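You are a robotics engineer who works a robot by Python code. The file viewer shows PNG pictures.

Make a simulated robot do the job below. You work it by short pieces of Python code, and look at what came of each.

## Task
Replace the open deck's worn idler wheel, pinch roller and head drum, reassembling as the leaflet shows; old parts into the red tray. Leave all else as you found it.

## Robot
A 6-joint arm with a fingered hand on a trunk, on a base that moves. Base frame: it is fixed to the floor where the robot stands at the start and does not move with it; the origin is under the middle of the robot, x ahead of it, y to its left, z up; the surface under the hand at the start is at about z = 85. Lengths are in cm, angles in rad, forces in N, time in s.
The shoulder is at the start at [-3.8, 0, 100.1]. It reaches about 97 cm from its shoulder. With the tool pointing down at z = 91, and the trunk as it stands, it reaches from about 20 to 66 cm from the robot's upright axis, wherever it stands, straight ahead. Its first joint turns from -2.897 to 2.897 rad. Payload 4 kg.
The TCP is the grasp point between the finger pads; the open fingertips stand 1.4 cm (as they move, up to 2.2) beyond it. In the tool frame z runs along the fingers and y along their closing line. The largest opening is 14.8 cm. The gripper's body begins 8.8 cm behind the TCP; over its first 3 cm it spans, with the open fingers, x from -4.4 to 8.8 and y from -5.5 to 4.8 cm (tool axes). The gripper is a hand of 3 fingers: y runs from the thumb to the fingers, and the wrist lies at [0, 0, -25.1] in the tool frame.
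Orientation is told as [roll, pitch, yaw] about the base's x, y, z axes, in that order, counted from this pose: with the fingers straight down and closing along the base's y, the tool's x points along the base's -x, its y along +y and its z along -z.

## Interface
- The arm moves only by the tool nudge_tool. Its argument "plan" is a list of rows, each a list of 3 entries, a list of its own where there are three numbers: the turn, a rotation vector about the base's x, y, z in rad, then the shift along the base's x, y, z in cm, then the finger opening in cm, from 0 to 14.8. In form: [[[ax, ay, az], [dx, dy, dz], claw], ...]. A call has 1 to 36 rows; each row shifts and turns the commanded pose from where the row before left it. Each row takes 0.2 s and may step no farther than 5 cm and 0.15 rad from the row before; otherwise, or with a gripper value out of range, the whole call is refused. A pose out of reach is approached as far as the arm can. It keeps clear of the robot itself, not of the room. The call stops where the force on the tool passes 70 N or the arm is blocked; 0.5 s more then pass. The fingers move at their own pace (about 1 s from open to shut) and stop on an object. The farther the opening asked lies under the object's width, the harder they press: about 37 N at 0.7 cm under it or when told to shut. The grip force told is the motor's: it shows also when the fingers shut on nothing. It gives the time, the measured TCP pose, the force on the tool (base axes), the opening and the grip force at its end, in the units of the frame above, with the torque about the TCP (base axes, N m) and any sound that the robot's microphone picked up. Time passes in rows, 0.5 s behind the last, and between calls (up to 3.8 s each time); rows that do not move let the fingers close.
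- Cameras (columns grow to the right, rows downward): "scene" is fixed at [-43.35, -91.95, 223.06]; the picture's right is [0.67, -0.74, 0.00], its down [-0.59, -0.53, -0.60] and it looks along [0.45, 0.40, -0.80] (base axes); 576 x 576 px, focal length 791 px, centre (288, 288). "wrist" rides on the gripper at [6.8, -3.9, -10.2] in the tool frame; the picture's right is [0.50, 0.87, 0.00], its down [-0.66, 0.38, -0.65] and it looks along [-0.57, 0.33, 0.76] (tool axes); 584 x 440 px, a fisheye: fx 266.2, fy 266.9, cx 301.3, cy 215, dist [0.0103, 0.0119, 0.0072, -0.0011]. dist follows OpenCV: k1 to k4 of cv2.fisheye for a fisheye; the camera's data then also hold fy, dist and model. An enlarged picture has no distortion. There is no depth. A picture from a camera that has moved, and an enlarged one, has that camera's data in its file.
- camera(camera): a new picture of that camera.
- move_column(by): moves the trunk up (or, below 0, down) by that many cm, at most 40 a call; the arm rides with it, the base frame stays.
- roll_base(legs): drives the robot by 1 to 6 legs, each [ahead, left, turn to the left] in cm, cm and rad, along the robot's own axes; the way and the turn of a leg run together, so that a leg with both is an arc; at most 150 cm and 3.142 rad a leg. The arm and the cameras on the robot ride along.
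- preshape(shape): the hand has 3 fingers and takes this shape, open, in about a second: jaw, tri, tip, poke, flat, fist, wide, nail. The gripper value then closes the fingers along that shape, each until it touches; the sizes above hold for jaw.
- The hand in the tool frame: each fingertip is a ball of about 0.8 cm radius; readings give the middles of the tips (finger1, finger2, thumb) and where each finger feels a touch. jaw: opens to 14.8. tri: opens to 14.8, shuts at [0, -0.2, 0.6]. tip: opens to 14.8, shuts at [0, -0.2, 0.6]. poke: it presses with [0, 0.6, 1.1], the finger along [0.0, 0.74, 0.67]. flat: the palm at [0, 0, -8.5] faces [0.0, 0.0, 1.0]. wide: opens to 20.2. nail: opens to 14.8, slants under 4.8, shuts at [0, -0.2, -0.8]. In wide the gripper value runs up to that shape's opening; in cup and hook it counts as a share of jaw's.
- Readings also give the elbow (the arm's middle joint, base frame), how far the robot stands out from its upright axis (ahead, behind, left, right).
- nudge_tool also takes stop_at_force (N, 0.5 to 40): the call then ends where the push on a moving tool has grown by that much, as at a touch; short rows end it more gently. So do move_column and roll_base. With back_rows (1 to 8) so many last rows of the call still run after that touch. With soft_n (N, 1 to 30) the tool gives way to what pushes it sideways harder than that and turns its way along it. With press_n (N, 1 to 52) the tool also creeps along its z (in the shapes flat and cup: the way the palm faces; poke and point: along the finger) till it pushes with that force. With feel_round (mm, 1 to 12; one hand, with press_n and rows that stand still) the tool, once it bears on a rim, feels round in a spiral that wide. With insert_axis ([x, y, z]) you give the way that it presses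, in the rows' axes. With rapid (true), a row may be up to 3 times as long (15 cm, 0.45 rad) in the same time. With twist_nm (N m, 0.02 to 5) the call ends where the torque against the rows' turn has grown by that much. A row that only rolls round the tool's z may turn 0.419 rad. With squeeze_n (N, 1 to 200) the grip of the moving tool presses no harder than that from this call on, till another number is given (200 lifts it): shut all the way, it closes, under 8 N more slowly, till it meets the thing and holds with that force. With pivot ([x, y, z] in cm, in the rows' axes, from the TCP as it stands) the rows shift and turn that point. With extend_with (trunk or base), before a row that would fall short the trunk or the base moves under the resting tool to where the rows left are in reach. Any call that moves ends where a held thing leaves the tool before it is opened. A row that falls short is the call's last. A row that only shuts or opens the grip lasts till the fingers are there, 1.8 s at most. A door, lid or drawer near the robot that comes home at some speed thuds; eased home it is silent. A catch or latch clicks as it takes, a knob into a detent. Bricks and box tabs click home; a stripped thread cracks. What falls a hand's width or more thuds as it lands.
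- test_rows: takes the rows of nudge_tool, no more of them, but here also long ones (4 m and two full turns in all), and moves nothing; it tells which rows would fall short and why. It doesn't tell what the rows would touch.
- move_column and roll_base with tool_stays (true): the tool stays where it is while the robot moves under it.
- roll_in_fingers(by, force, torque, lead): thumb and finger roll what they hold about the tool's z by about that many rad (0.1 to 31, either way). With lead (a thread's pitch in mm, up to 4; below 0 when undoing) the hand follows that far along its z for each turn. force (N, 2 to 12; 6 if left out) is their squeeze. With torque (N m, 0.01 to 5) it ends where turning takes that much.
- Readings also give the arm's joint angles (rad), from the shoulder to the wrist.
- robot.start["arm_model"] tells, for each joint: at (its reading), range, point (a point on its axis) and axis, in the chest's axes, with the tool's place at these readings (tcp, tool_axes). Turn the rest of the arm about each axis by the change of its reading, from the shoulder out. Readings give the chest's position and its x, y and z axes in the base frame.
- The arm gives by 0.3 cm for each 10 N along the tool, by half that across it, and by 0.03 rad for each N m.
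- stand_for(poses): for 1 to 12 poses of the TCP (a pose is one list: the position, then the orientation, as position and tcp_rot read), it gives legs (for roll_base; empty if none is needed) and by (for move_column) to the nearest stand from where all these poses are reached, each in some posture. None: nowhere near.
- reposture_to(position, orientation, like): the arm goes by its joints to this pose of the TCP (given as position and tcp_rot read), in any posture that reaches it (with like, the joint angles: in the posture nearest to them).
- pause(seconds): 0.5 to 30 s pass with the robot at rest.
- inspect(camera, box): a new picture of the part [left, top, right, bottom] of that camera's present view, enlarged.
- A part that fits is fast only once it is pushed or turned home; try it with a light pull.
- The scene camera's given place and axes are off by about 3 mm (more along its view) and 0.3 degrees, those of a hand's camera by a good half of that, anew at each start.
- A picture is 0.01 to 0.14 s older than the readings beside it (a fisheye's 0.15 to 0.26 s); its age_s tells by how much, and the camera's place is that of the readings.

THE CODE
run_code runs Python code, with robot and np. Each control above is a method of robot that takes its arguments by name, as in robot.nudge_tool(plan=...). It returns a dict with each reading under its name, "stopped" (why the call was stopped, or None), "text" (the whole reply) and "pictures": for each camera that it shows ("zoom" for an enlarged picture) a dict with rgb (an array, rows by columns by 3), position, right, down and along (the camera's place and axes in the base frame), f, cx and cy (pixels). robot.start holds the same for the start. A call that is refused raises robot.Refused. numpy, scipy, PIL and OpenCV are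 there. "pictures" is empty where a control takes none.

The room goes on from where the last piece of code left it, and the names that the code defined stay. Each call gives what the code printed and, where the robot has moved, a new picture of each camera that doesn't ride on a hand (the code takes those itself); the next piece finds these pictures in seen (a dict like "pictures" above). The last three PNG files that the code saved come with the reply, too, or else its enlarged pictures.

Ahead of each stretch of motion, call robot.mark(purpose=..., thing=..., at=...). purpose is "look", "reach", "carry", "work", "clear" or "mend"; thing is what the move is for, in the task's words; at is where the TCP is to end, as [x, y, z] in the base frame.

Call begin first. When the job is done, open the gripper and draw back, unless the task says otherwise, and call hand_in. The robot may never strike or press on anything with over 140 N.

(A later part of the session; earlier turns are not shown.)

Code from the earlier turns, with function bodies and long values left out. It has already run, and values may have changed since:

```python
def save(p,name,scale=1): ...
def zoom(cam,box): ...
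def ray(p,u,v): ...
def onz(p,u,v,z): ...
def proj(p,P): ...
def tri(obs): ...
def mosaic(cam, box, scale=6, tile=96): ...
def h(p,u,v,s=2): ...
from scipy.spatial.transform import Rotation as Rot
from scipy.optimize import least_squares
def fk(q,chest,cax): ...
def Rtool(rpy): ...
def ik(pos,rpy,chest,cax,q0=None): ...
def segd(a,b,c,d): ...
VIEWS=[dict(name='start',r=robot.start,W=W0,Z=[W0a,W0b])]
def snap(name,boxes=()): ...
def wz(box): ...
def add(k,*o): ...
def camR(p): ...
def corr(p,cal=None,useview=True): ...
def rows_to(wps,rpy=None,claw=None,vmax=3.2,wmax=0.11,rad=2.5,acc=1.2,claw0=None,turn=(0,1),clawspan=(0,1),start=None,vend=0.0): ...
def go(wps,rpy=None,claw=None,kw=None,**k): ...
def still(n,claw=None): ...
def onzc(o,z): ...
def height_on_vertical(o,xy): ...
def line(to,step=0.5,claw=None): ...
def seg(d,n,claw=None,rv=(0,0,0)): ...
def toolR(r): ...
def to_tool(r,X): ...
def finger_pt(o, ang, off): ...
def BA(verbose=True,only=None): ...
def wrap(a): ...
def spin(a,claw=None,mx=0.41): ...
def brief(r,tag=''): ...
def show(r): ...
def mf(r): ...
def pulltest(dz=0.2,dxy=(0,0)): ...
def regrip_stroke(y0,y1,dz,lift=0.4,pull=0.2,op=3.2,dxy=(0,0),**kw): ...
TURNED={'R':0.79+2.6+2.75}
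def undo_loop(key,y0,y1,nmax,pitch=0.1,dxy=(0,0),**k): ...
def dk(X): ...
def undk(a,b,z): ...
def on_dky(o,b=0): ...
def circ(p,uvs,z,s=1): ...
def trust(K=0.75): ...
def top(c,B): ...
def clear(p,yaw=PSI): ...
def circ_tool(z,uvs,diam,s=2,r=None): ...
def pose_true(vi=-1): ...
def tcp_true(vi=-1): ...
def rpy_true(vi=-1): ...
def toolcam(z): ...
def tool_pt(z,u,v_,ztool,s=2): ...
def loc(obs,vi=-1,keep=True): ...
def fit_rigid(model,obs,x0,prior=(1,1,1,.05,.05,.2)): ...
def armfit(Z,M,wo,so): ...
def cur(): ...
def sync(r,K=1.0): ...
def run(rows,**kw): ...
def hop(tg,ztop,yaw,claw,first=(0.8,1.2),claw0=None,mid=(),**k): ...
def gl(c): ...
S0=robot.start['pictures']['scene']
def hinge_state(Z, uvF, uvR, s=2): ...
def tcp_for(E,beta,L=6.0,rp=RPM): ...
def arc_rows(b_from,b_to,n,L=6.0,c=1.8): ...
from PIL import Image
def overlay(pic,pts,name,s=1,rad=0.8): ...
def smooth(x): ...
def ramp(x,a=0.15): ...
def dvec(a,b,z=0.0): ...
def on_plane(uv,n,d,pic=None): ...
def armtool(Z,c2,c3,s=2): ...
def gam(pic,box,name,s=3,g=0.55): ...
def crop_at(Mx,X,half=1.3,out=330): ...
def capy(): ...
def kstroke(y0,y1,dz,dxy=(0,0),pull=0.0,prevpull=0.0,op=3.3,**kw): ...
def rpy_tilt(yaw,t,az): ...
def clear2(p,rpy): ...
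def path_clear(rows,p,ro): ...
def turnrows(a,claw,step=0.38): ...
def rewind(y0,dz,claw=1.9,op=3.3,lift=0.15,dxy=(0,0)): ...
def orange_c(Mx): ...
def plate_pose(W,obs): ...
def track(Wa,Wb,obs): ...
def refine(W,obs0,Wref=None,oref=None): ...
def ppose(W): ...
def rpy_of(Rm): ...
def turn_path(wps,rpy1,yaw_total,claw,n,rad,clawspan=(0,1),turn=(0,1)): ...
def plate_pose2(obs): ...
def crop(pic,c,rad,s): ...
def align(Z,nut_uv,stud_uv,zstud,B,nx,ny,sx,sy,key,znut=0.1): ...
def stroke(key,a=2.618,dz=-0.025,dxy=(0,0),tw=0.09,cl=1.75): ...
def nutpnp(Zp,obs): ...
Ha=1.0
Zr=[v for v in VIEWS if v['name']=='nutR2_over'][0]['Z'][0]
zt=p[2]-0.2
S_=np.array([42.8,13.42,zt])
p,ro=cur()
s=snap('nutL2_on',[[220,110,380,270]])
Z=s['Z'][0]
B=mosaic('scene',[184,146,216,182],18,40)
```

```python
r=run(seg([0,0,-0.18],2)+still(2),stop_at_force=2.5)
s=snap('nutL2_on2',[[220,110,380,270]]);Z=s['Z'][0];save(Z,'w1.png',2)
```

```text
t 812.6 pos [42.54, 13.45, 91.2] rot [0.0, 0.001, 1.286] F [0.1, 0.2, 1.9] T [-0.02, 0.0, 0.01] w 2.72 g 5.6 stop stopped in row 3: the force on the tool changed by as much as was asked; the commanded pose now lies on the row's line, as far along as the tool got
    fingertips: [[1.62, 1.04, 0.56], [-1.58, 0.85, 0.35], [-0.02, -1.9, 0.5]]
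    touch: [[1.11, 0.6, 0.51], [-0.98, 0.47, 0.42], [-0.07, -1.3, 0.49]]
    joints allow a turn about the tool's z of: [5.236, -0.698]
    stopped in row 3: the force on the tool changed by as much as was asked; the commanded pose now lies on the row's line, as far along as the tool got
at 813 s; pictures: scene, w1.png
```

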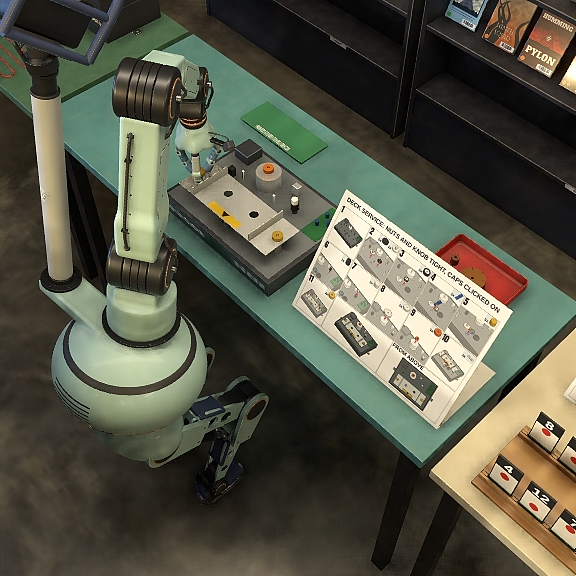

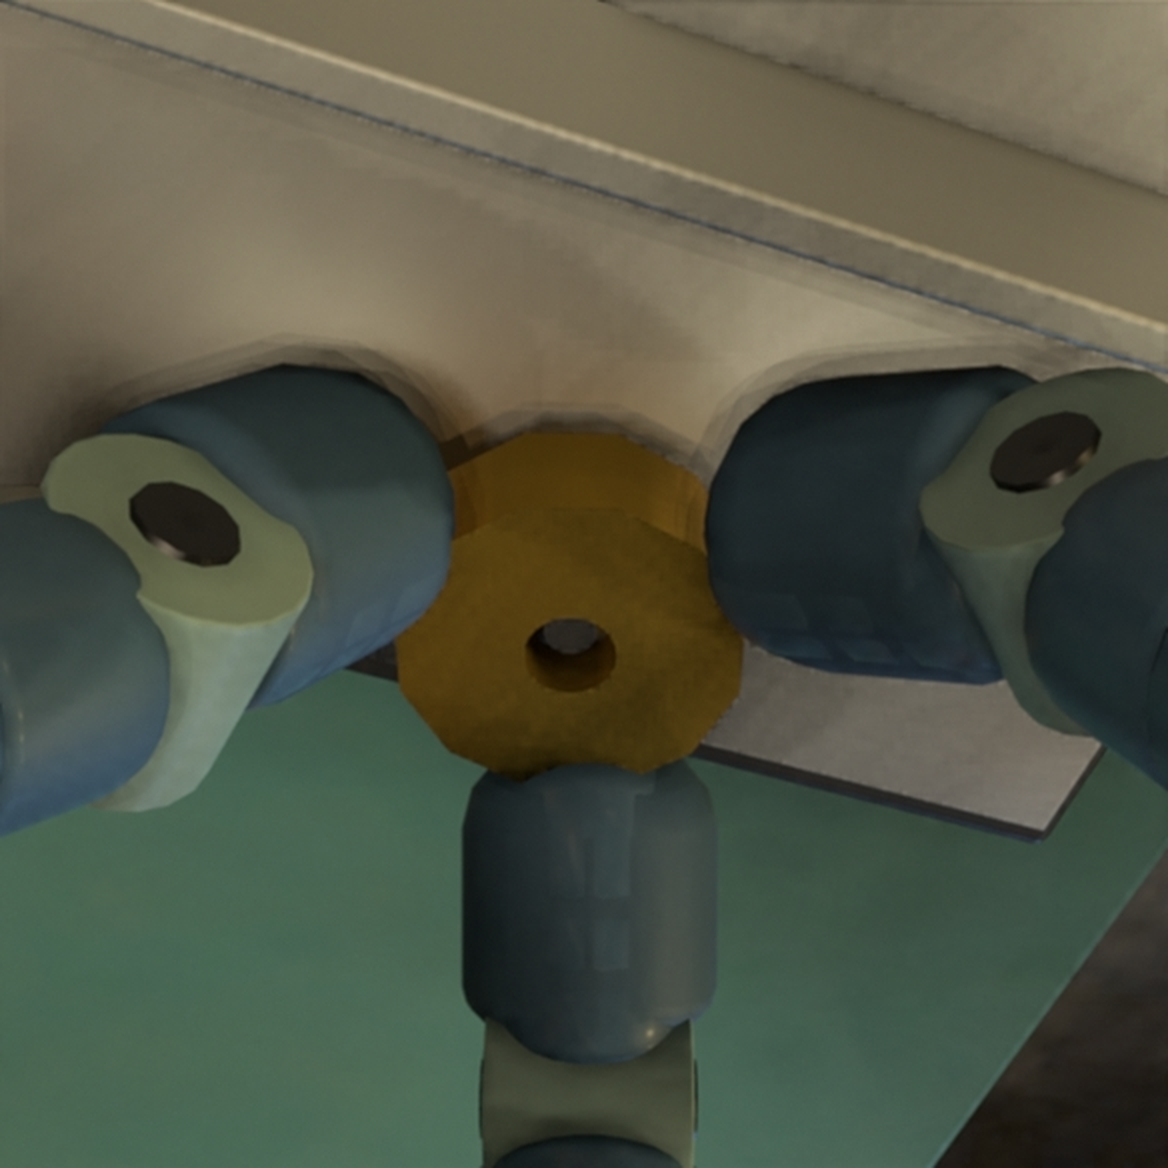

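```python
robot.mark(purpose='work',thing='yellow nut (left)',at=[42.65,13.45,90.87])
y0=r['tcp_rot'][2]
r=run(still(1,1.75)+turnrows(-2.66,1.75),twist_nm=0.09,squeeze_n=8)
TURNED['nutL2']=(y0-r['tcp_rot'][2])%(2*np.pi);print(TURNED['nutL2'])
s=snap('nutL2_s1',[[220,110,380,270]]);Z=s['Z'][0];save(Z,'w1.png',1)
B=mosaic('scene',[184,150,216,186],18,40);save(B,'m.png',1)
```

```text
t 814.8 pos [42.68, 13.47, 91.12] rot [0.001, -0.001, -1.38] F [4.0, -0.1, -0.1] T [0.0, 0.02, 0.02] w 2.58 g 7.5 stop None
    fingertips: [[1.48, 0.97, 0.45], [-1.52, 0.95, 0.46], [0.02, -1.79, 0.53]]
    touch: [[1.06, 0.5, 0.35], [-1.11, 0.61, 0.58], [-0.07, -1.25, 0.49]]
    joints allow a turn about the tool's z of: [2.443, -3.316]
2.666
at 815 s; pictures: scene, w1.png, m.png
```

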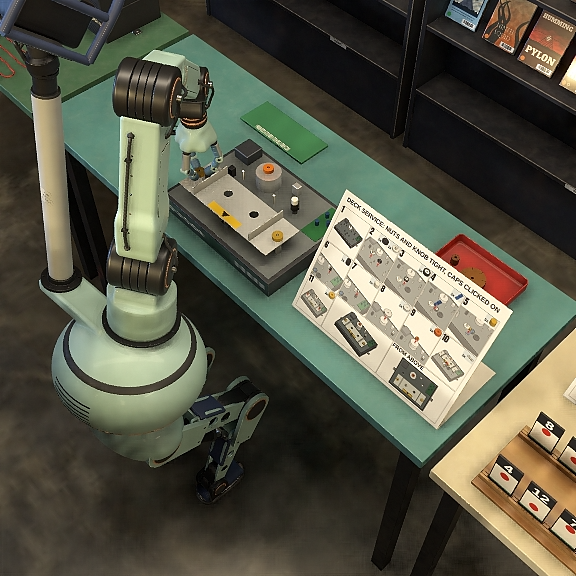

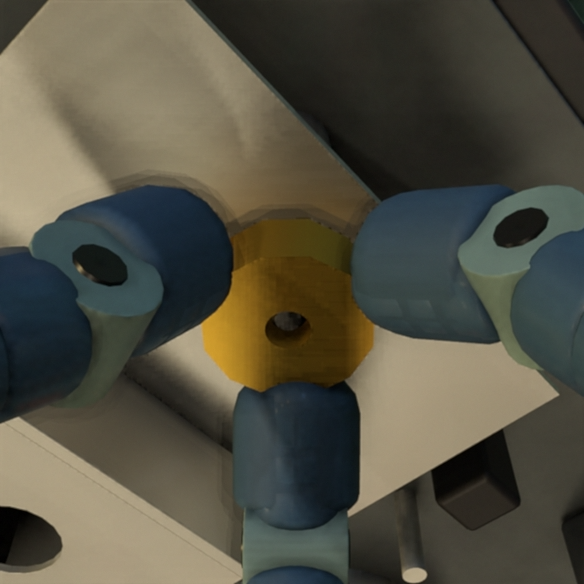

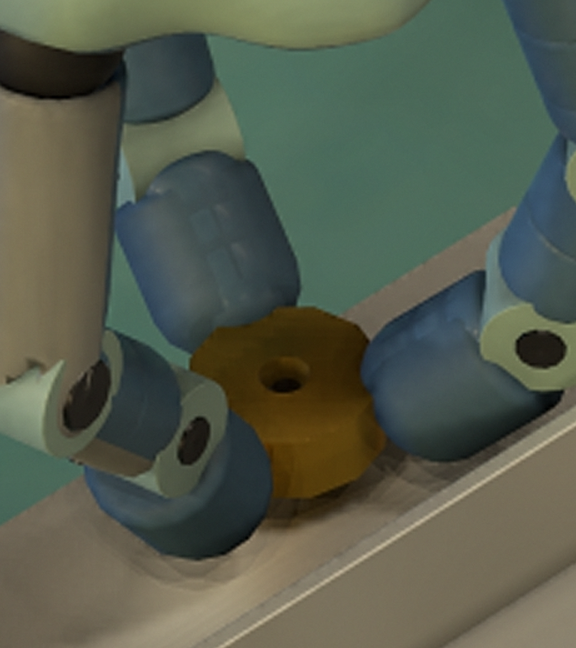

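```python
for i in range(2):
    r,ok=stroke('nutL2',dxy=(0.12,0.0) if i==0 else (0,0),dz=-0.04)
    if not ok: break
s=snap('nutL2_s3',[[220,110,380,270]]);Z=s['Z'][0];save(Z,'w1.png',1)
B=mosaic('scene',[184,150,216,186],18,40);save(B,'m.png',1)
```

```text
t 819.9 pos [42.67, 13.45, 90.96] rot [0.004, 0.004, 1.242] F [0.5, -0.4, 1.0] T [-0.01, 0.02, 0.03] w 2.24 g 8.1 stop None
    mean force: [0.2, -0.15, 0.41]
    fingertips: [[1.62, 0.86, 0.52], [-1.62, 0.89, 0.51], [-0.01, -1.8, 0.59]]
    touch: [[1.02, 0.77, 0.52], [-0.96, 0.59, 0.56], [-0.01, -1.17, 0.61]]
    joints allow a turn about the tool's z of: [5.061, -0.698]
t 821.9 pos [42.63, 13.47, 90.98] rot [-0.005, -0.001, -1.377] F [-2.4, -1.3, -0.1] T [0.01, 0.0, 0.05] w 2.19 g 7.6 stop None
    fingertips: [[1.58, 0.78, 0.56], [-1.62, 0.78, 0.63], [0.01, -1.75, 0.55]]
    touch: [[0.88, 0.76, 0.41], [-1.09, 0.65, 0.6], [-0.12, -1.32, 0.62]]
    joints allow a turn about the tool's z of: [2.443, -3.316]
turned 5.29
t 826.3 pos [42.75, 13.39, 91.06] rot [0.0, 0.002, 1.245] F [-1.6, 0.2, 0.3] T [0.04, 0.01, 0.0] w 2.42 g 7.7 stop None
    mean force: [-0.12, -0.22, 0.31]
    fingertips: [[1.56, 0.9, 0.58], [-1.66, 0.95, 0.47], [0.0, -1.82, 0.47]]
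    touch: [[1.01, 0.62, 0.46], [-1.0, 0.7, 0.57], [0.0, -1.2, 0.48]]
    joints allow a turn about the tool's z of: [5.061, -0.873]
t 829.0 pos [42.78, 13.45, 91.12] rot [-0.005, 0.003, -1.374] F [0.0, -3.3, -0.8] T [-0.03, -0.01, 0.05] w 2.47 g 7.8 stop None
    fingertips: [[1.56, 0.9, 0.58], [-1.66, 0.95, 0.47], [0.0, -1.82, 0.47]]
    touch: [[1.02, 0.58, 0.46], [-0.99, 0.76, 0.44], [0.09, -1.28, 0.48]]
    joints allow a turn about the tool's z of: [2.443, -3.316]
turned 7.9
at 829 s; pictures: scene, w1.png, m.png
```

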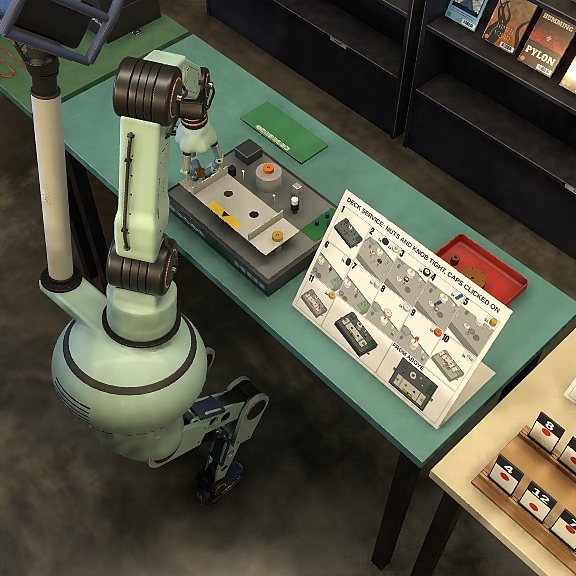

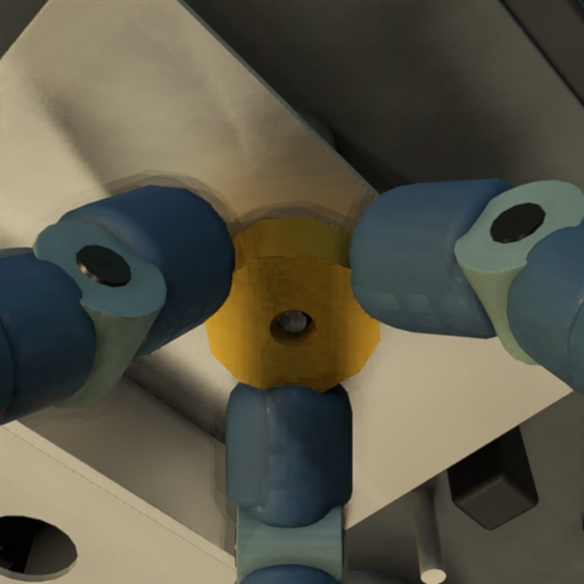

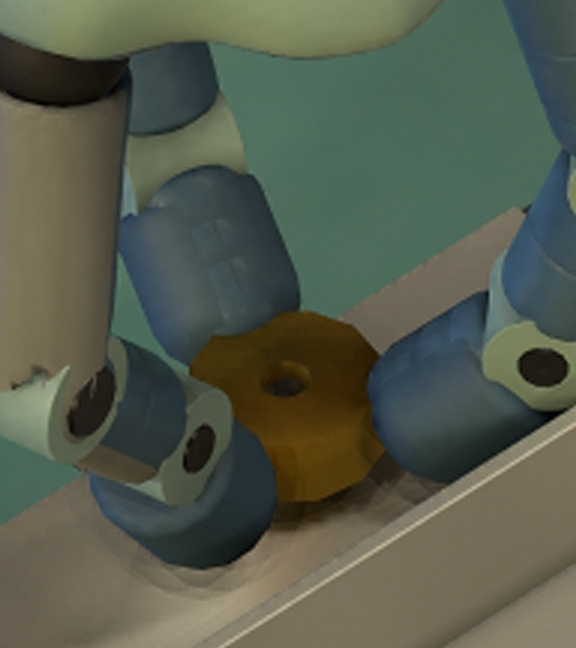

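```python
for i in range(4):
    r,ok=stroke('nutL2',dxy=(-0.02,-0.04) if i==0 else (0,0),dz=-0.025)
    if not ok: break
s=snap('nutL2_s7',[[220,110,380,270]]);Z=s['Z'][0];save(Z,'w1.png',1)
B=mosaic('scene',[184,150,216,186],18,40);save(B,'m.png',1)
```

```text
t 833.4 pos [42.6, 13.4, 91.15] rot [0.001, 0.004, 1.242] F [-1.3, 0.3, 0.0] T [0.02, 0.01, -0.01] w 2.72 g 7.4 stop None
    mean force: [-1.53, 0.03, -0.05]
    fingertips: [[1.55, 0.98, 0.38], [-1.66, 0.95, 0.47], [-0.03, -1.85, 0.4]]
    touch: [[1.16, 0.44, 0.34], [-1.09, 0.48, 0.47], [0.04, -1.18, 0.36]]
    joints allow a turn about the tool's z of: [5.061, -0.698]
t 835.5 pos [42.7, 13.38, 91.21] rot [-0.001, -0.001, -1.377] F [0.9, -0.1, -0.2] T [0.01, -0.03, 0.05] w 2.71 g 5.9 stop None
    fingertips: [[1.51, 0.92, 0.54], [-1.66, 0.95, 0.47], [0.0, -1.94, 0.49]]
    touch: [[1.14, 0.51, 0.52], [-1.26, 0.47, 0.53], [-0.08, -1.19, 0.49]]
    joints allow a turn about the tool's z of: [2.443, -3.316]
turned 10.52
t 839.6 pos [42.65, 13.36, 91.2] rot [0.001, 0.001, 1.242] F [-0.7, 0.2, 0.1] T [-0.01, 0.0, -0.02] w 2.68 g 7.5 stop None
    mean force: [-0.19, -0.17, 0.1]
    fingertips: [[1.51, 0.87, 0.35], [-1.57, 0.91, 0.53], [0.0, -1.94, 0.49]]
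    touch: [[1.0, 0.71, 0.33], [-1.03, 0.57, 0.5], [-0.22, -1.31, 0.52]]
    joints allow a turn about the tool's z of: [5.061, -0.873]
t 842.0 pos [42.71, 13.39, 91.16] rot [-0.005, 0.001, -1.376] F [1.2, -0.4, 0.3] T [-0.02, -0.06, 0.01] w 2.64 g 7.9 stop None
    fingertips: [[1.51, 0.87, 0.35], [-1.66, 0.76, 0.49], [0.0, -1.94, 0.49]]
    touch: [[0.93, 0.7, 0.39], [-1.12, 0.61, 0.61], [-0.09, -1.29, 0.5]]
    joints allow a turn about the tool's z of: [2.443, -3.316]
turned 13.14
t 846.1 pos [42.67, 13.4, 91.13] rot [0.0, 0.0, 1.242] F [1.0, 0.7, 0.2] T [0.03, -0.01, 0.02] w 2.87 g 5.5 stop None
    mean force: [0.17, 0.7, -0.04]
    fingertips: [[1.51, 0.87, 0.35], [-1.73, 0.9, 0.37], [0.0, -1.92, 0.38]]
    touch: [[1.07, 0.62, 0.4], [-1.12, 0.82, 0.46], [0.11, -1.27, 0.42]]
    joints allow a turn about the tool's z of: [5.061, -0.698]
t 848.2 pos [42.69, 13.4, 91.04] rot [0.0, 0.0, -1.378] F [0.6, -0.5, -0.4] T [-0.02, -0.01, 0.05] w 2.78 g 5.4 stop None
    fingertips: [[1.46, 0.89, 0.32], [-1.63, 0.86, 0.41], [0.03, -1.94, 0.53]]
    touch: [[1.0, 0.6, 0.39], [-1.02, 0.71, 0.41], [0.09, -1.31, 0.49]]
    joints allow a turn about the tool's z of: [2.443, -3.316]
turned 15.76
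t 852.3 pos [42.67, 13.4, 90.99] rot [0.0, -0.002, 1.24] F [-1.0, -0.5, -0.1] T [0.02, 0.02, -0.01] w 2.91 g 8.5 stop None
    mean force: [-1.17, -0.24, -0.02]
    fingertips: [[1.64, 0.87, 0.36], [-1.63, 0.86, 0.41], [0.01, -1.79, 0.39]]
    touch: [[1.07, 0.45, 0.48], [-1.1, 0.46, 0.34], [0.0, -1.29, 0.36]]
    joints allow a turn about the tool's z of: [5.061, -0.873]
t 854.4 pos [42.66, 13.57, 90.83] rot [-0.001, -0.003, -1.374] F [0.2, -0.5, 0.0] T [-0.03, -0.05, 0.04] w 2.88 g 8.1 stop None
    fingertips: [[1.54, 0.86, 0.37], [-1.63, 0.86, 0.41], [0.0, -1.91, 0.43]]
    touch: [[1.07, 0.49, 0.31], [-1.28, 0.5, 0.4], [0.0, -1.23, 0.36]]
    joints allow a turn about the tool's z of: [2.443, -3.316]
turned 18.38
at 854 s; pictures: scene, w1.png, m.png
```

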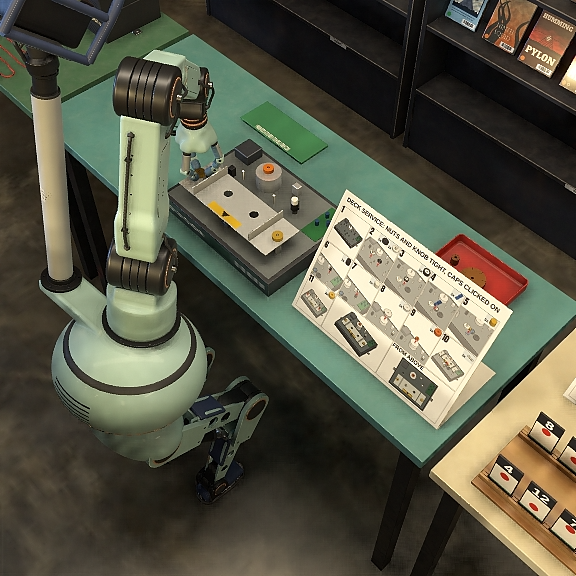

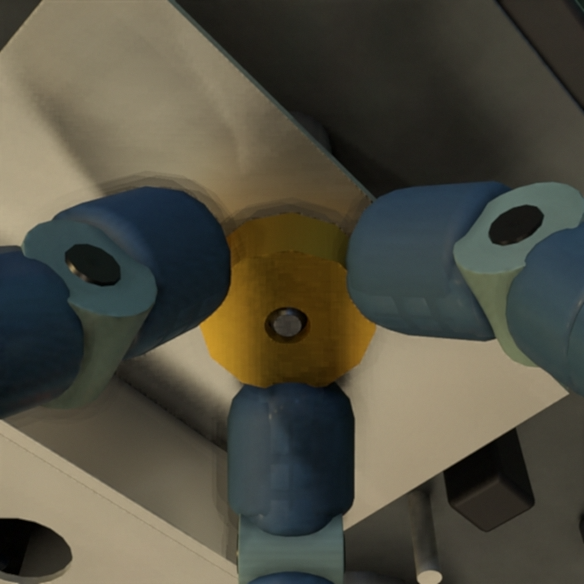

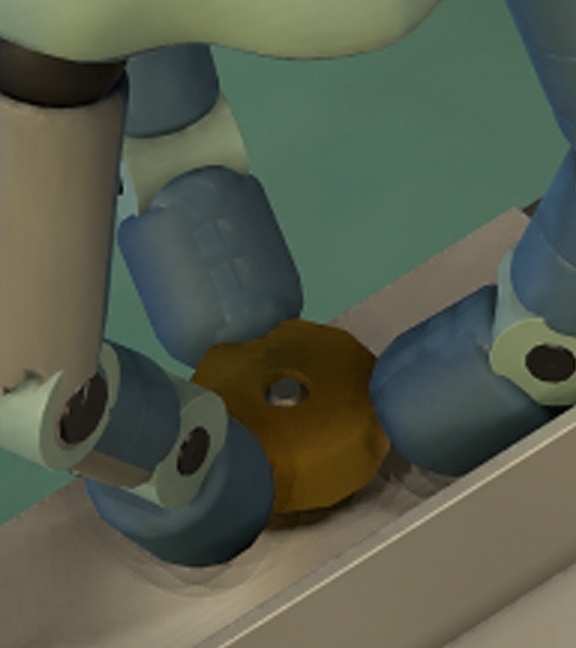

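```python
a=2.618
rows=still(1,3.2)+seg([0,0,0.7],1,3.2)+spin(a,3.2)+seg([0,0,-0.73],1,3.2)+still(1,2.6)+still(2,1.5)
r=run(rows,squeeze_n=14)
y0=r['tcp_rot'][2]
rows=[[[0,0,-x],[0,0,0],1.5] for x in [0.15,0.3,0.3,0.25,0.15]+[0.09]*16]
r=run(rows,twist_nm=0.15)
TURNED['nutL2']+=(y0-r['tcp_rot'][2])%(2*np.pi);print(TURNED);print(r['text'])
s=snap('nutL2_s8',[[220,110,380,270]]);Z=s['Z'][0];save(Z,'w1.png',1)
B=mosaic('scene',[184,150,216,186],18,40);save(B,'m.png',1)
```

```text
t 858.2 pos [42.66, 13.43, 91.08] rot [0.003, 0.001, 1.239] F [0.5, -0.5, -0.4] T [0.05, 0.02, 0.01] w 2.83 g 9.3 stop None
    mean force: [-0.78, -0.57, 0.07]
    fingertips: [[1.57, 0.86, 0.38], [-1.49, 0.96, 0.37], [0.01, -1.83, 0.45]]
    touch: [[1.14, 0.72, 0.42], [-1.03, 0.5, 0.44], [-0.11, -1.31, 0.49]]
    joints allow a turn about the tool's z of: [5.061, -0.873]
t 862.8 pos [42.78, 13.44, 90.92] rot [0.002, 0.001, -0.804] F [0.8, 0.6, -0.3] T [0.01, 0.01, 0.12] w 2.67 g 14.0 stop stopped in row 16: the torque grew by the amount asked; the commanded pose is now the measured one
    fingertips: [[1.45, 0.82, 0.42], [-1.38, 0.98, 0.44], [0.01, -1.83, 0.45]]
    touch: [[1.1, 0.48, 0.35], [-1.01, 0.48, 0.38], [-0.04, -1.33, 0.42]]
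    joints allow a turn about the tool's z of: [3.142, -2.793]
    stopped in row 16: the torque grew by the amount asked; the commanded pose is now the measured one
{'R': 19.89, 'L': np.float64(21.756095872000003), 'K': 22.0, 'Kon': np.float64(19.90434824574367), 'nutR2': np.float64(20.4128575107663), 'nutL2': 20.418}
t: 862.8
position: [42.78, 13.44, 90.92]
tcp_rot: [0.002, 0.001, -0.804]
ft_force: [0.8, 0.6, -0.3]
ft_torque: [0.01, 0.01, 0.12]
grip_width: 2.67
grasp_force: 14.0
shape: wide
fingertips: [[1.45, 0.82, 0.42], [-1.38, 0.98, 0.44], [0.01, -1.83, 0.45]]
touch: [[1.1, 0.48, 0.35], [-1.01, 0.48, 0.38], [-0.04, -1.33, 0.42]]
joint angles: [-0.562, -0.049, 0.0, 2.199, -0.141, 0.826, -0.117]
elbow: [20.16, -2.93, 136.76]
joints allow a turn about the tool's z of: [3.142, -2.793]
trunk travel left (down, up): [-15.0, 16.7]
robot x, y, heading: [14.72, -3.97, -0.004]
stands out: [34.0, 31.6, 34.5, 26.0]
chest position: [8.16, -4.05, 100.67]
chest axes: [[0.9806, -0.0026, -0.1961], [0.0026, 1.0, -0.0001], [0.1961, -0.0005, 0.9806]]
stopped in row 16: the torque grew by the amount asked; the commanded pose is now the measured one
at 863 s; pictures: scene, w1.png, m.png
```

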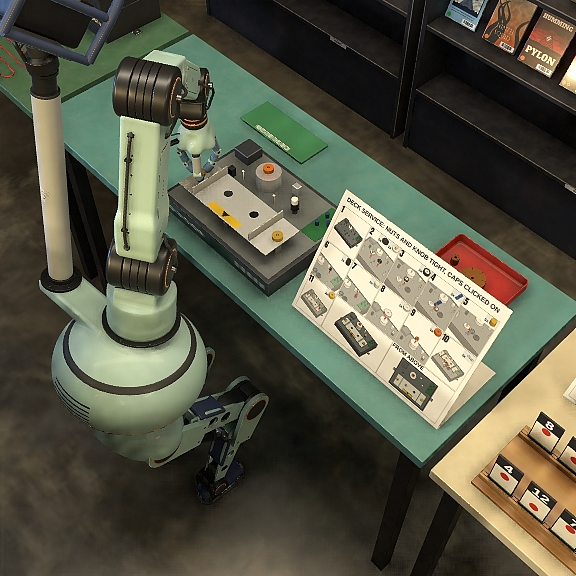

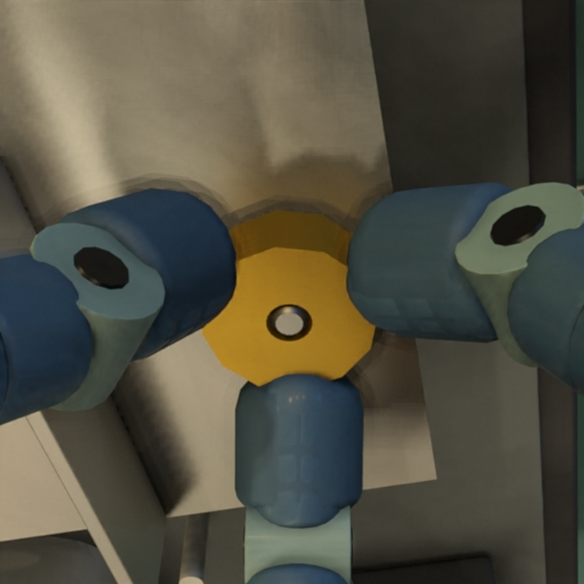

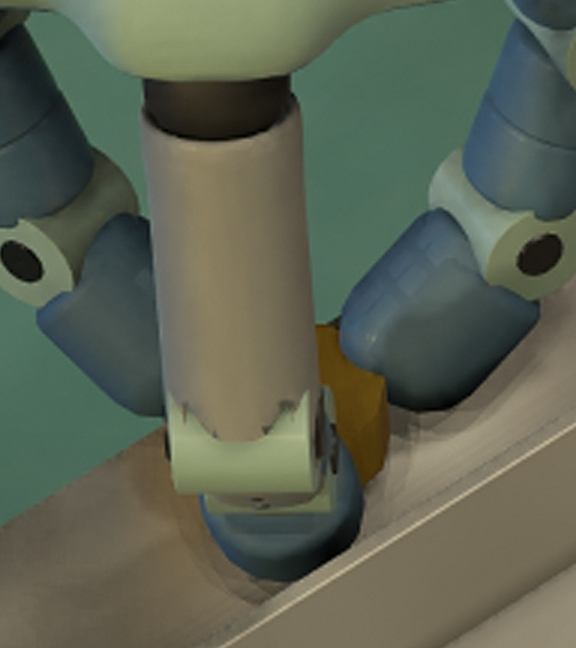

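```python
robot.mark(purpose='clear',thing='yellow nut (left)',at=[37.0,14.0,106.0])
p,ro=cur()
first=still(1,2.6)+still(2,3.5)+seg([0,0,0.3],1,3.5)+seg([0,0,0.9],1,3.5)
rows=first+rows_to([[p[0],p[1],99.0],[37.0,14.0,106.0]],None,10.0,start=(p+[0,0,1.2],ro),claw0=3.5,rad=4.0,vmax=2.8,clawspan=(0.35,1.0))
print(robot.test_rows(plan=rows)['text'])
r=run(rows+still(1,10.0));print(r['text'])
s=snap('final',[[200,20,520,340]]);save(s['Z'][0],'w1.png',2)
Mz=mosaic('scene',[160,135,345,300],6.5,90);save(Mz,'m.png',1)
Mt=mosaic('scene',[430,225,535,315],8,110);save(Mt,'t.png',1)
```

```text
every row is in reach
fingertips at the last pose, as now bent (base frame): [[36.6, 15.7, 105.6], [38.6, 13.6, 105.6], [35.7, 12.7, 105.6]]
t 866.3 pos [36.87, 14.16, 106.06] rot [0.004, 0.001, -0.809] F [-0.4, 0.4, -0.2] T [0.01, 0.01, 0.02] w 9.85 g 0.0 stop None
    fingertips: [[5.0, 2.99, 0.59], [-5.01, 2.88, 0.64], [0.04, -5.79, 0.6]]
    joints allow a turn about the tool's z of: [2.967, -2.967]
t: 866.3
position: [36.87, 14.16, 106.06]
tcp_rot: [0.004, 0.001, -0.809]
ft_force: [-0.4, 0.4, -0.2]
ft_torque: [0.01, 0.01, 0.02]
grip_width: 9.85
grasp_force: 0.0
shape: wide
fingertips: [[5.0, 2.99, 0.59], [-5.01, 2.88, 0.64], [0.04, -5.79, 0.6]]
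joint angles: [-0.759, -0.323, 0.0, 2.039, -0.141, 1.281, 0.026]
elbow: [12.17, -9.82, 137.12]
joints allow a turn about the tool's z of: [2.967, -2.967]
trunk travel left (down, up): [-15.0, 16.7]
robot x, y, heading: [14.72, -3.97, -0.006]
stands out: [30.1, 31.6, 34.5, 26.0]
chest position: [8.16, -4.06, 100.67]
chest axes: [[0.9806, -0.0026, -0.1961], [0.0026, 1.0, 0.0], [0.1961, -0.0005, 0.9806]]
at 866 s; pictures: scene, w1.png, m.png, t.png
```

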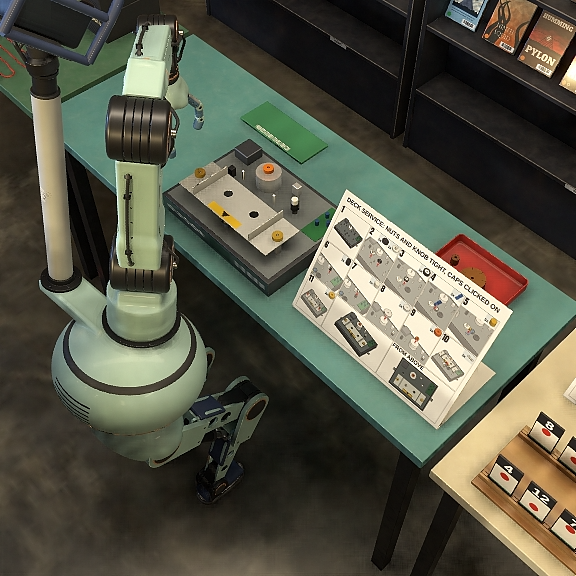

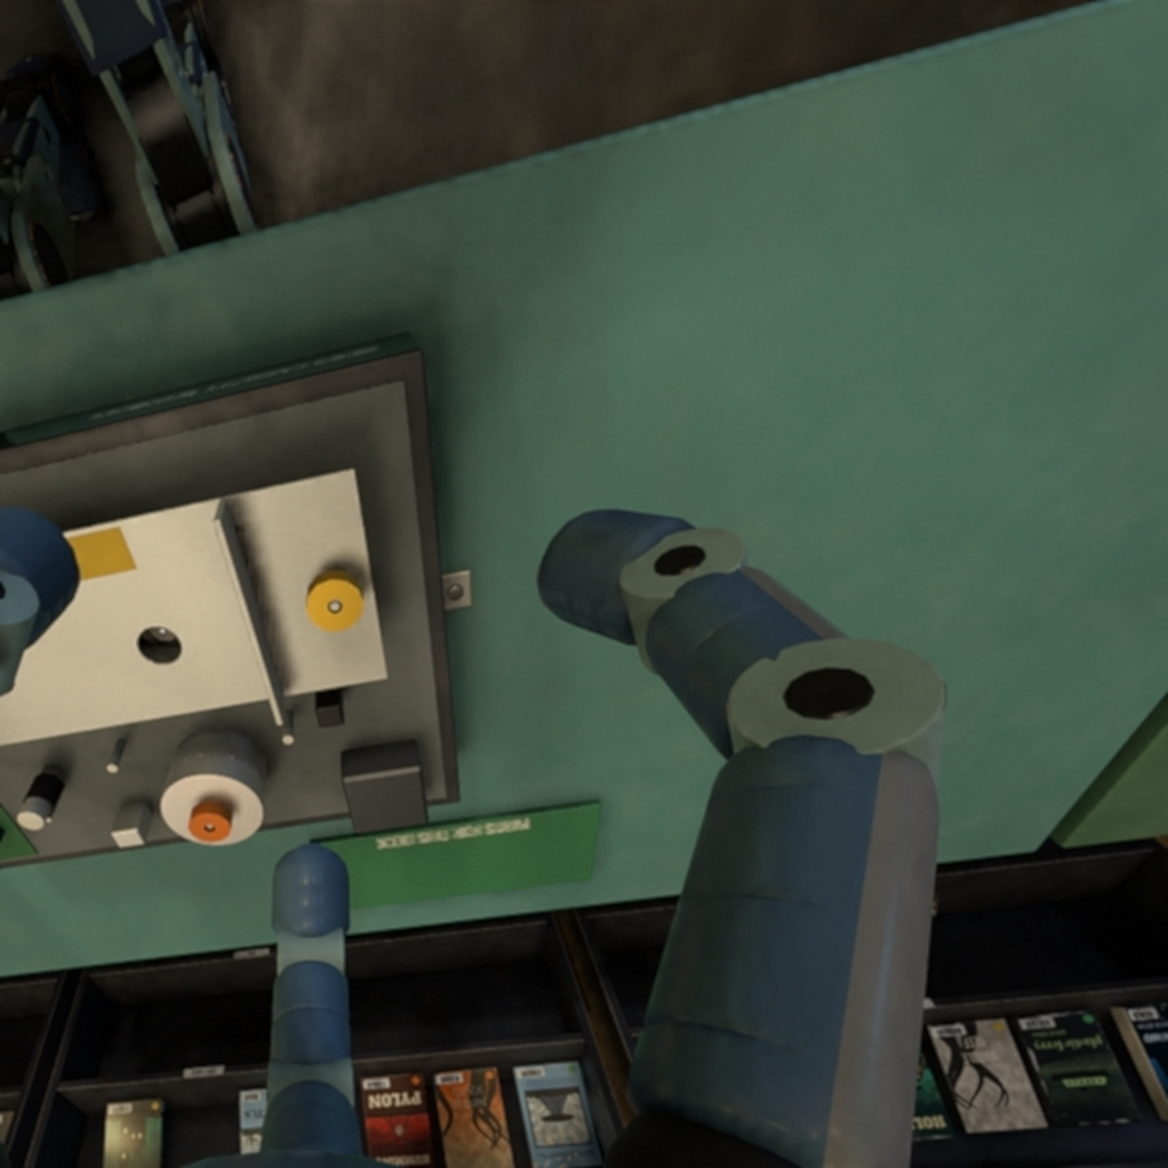

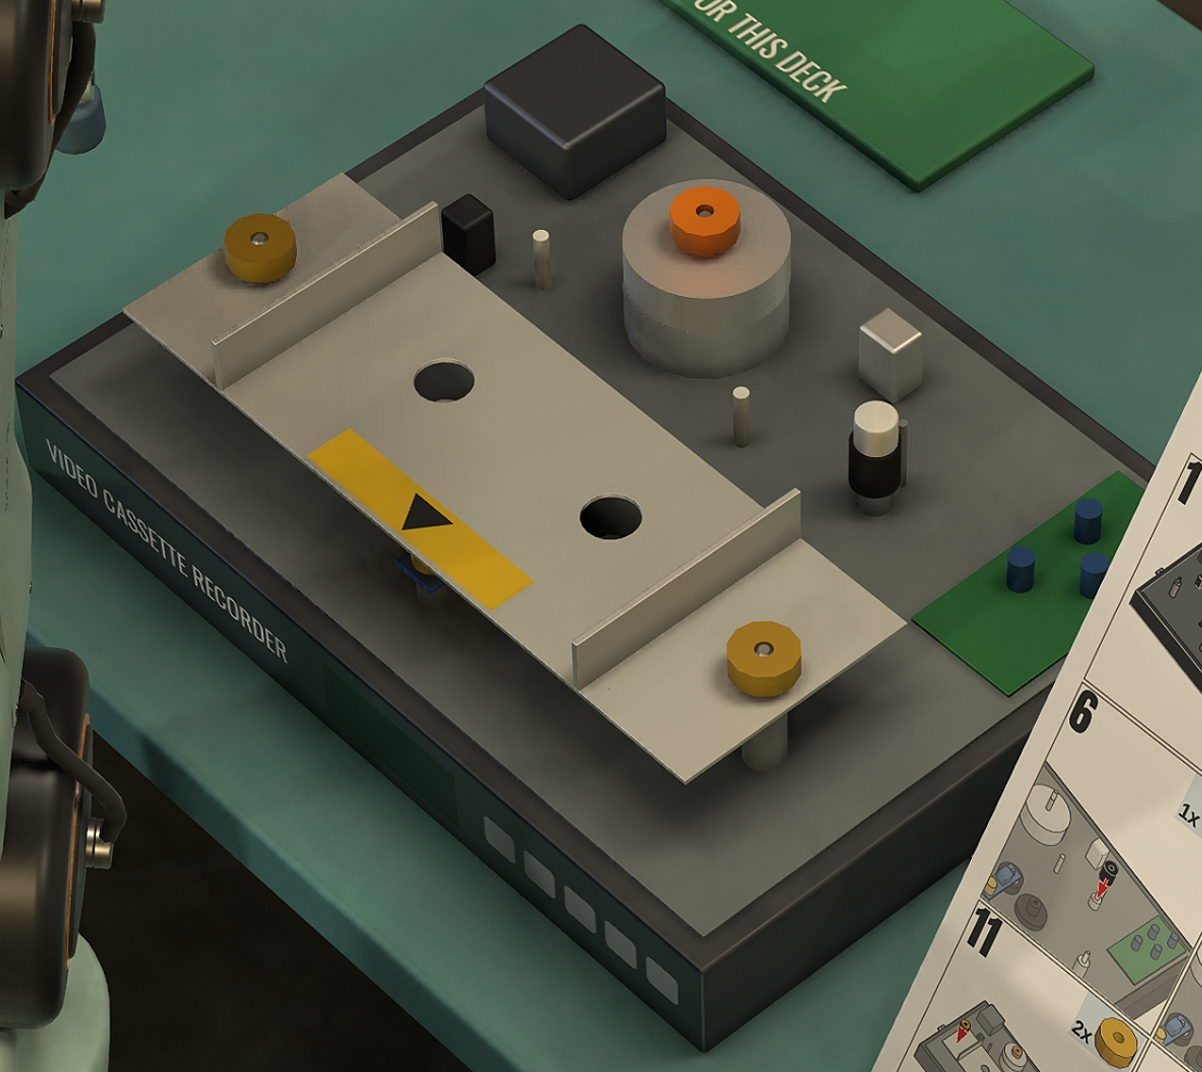

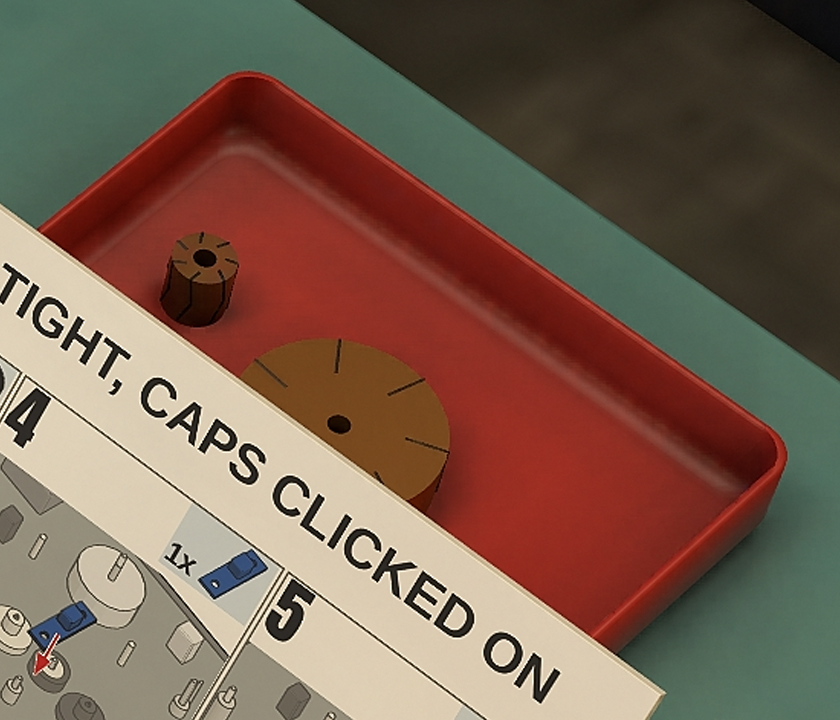

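```python
E=robot.camera(camera='scene')['pictures']['scene']
Image.fromarray(np.hstack([S0['rgb'],E['rgb']])).save('cmp.png')
Ml=mosaic('scene',[288,186,516,434],5,110);save(Ml,'l.png',1)
names=[v['name'] for v in VIEWS];print([n for n in names if 'tray' in n])
v=[v for v in VIEWS if 'tray' in v['name']][-1];save(v['W'],'tr.png',2)
```

```text
['tray1', 'tray1b', 'rolltray', 'rolltray2', 'drum_tray', 'drum_tray2']
at 866 s; pictures: cmp.png, l.png, tr.png
```

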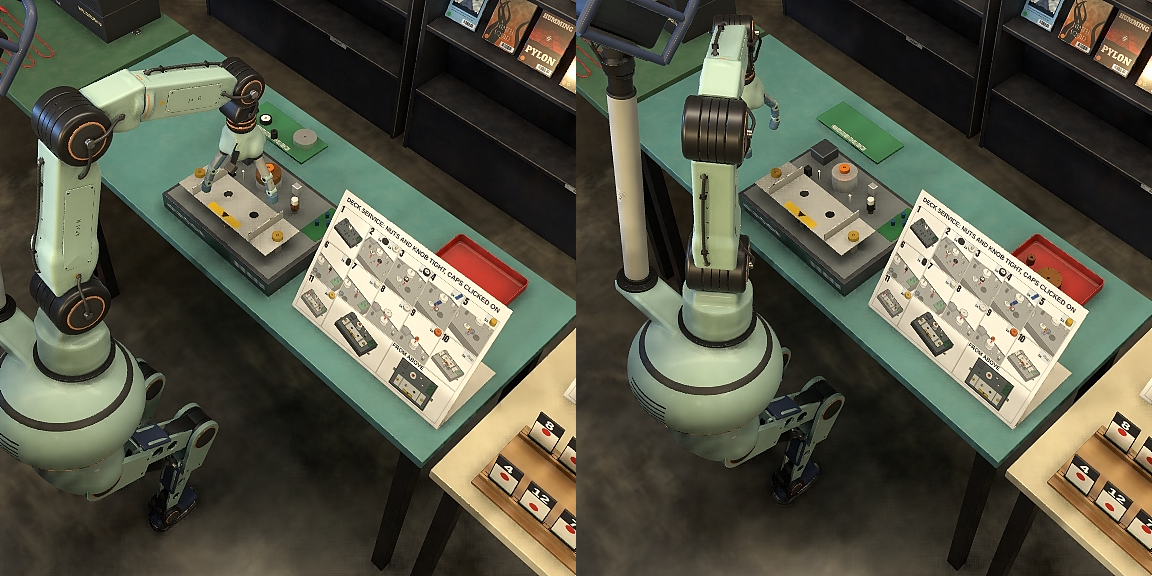

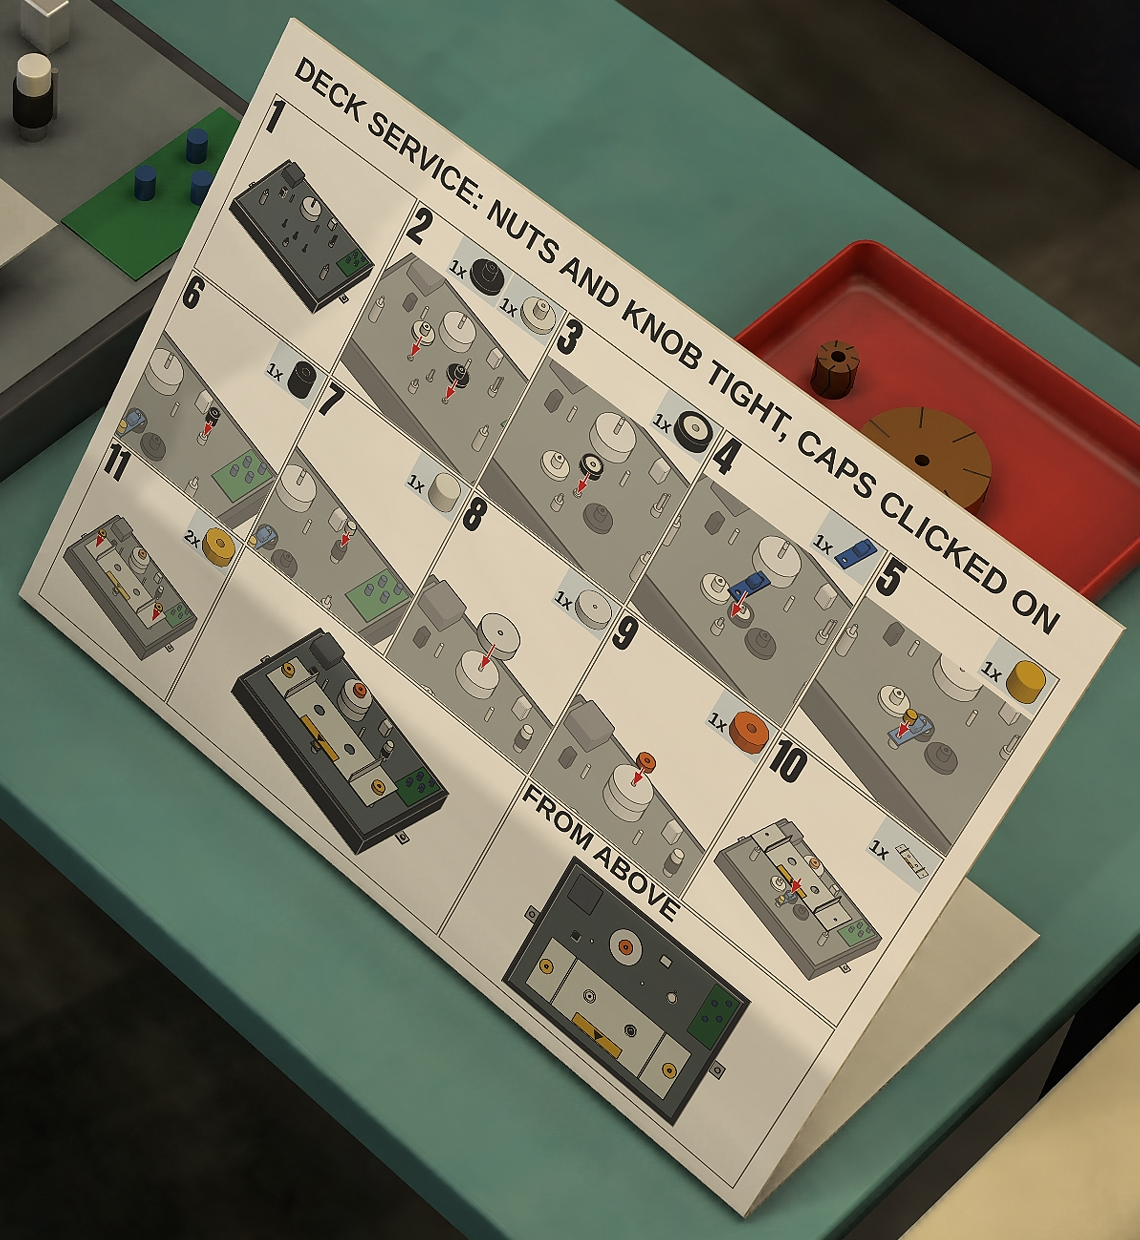

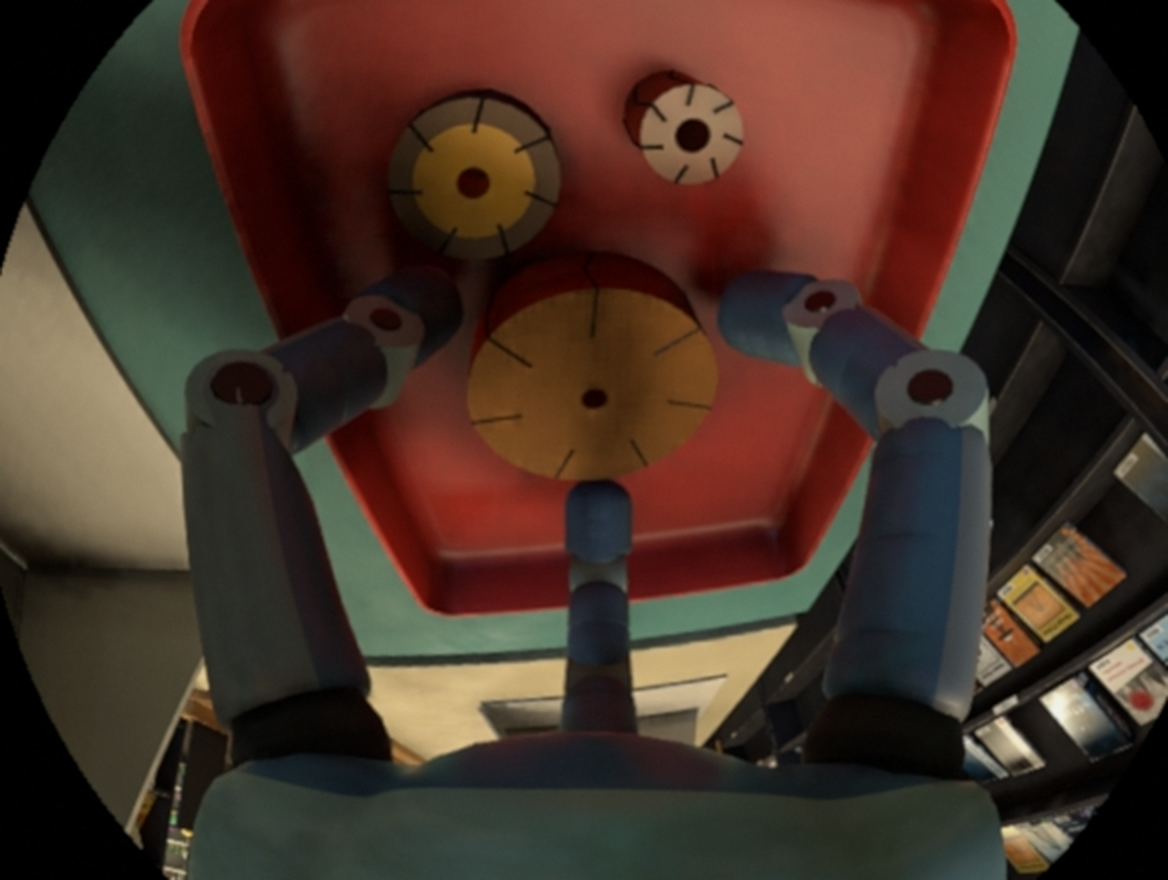

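Request:
hand_in()

```text
Handed in.
```

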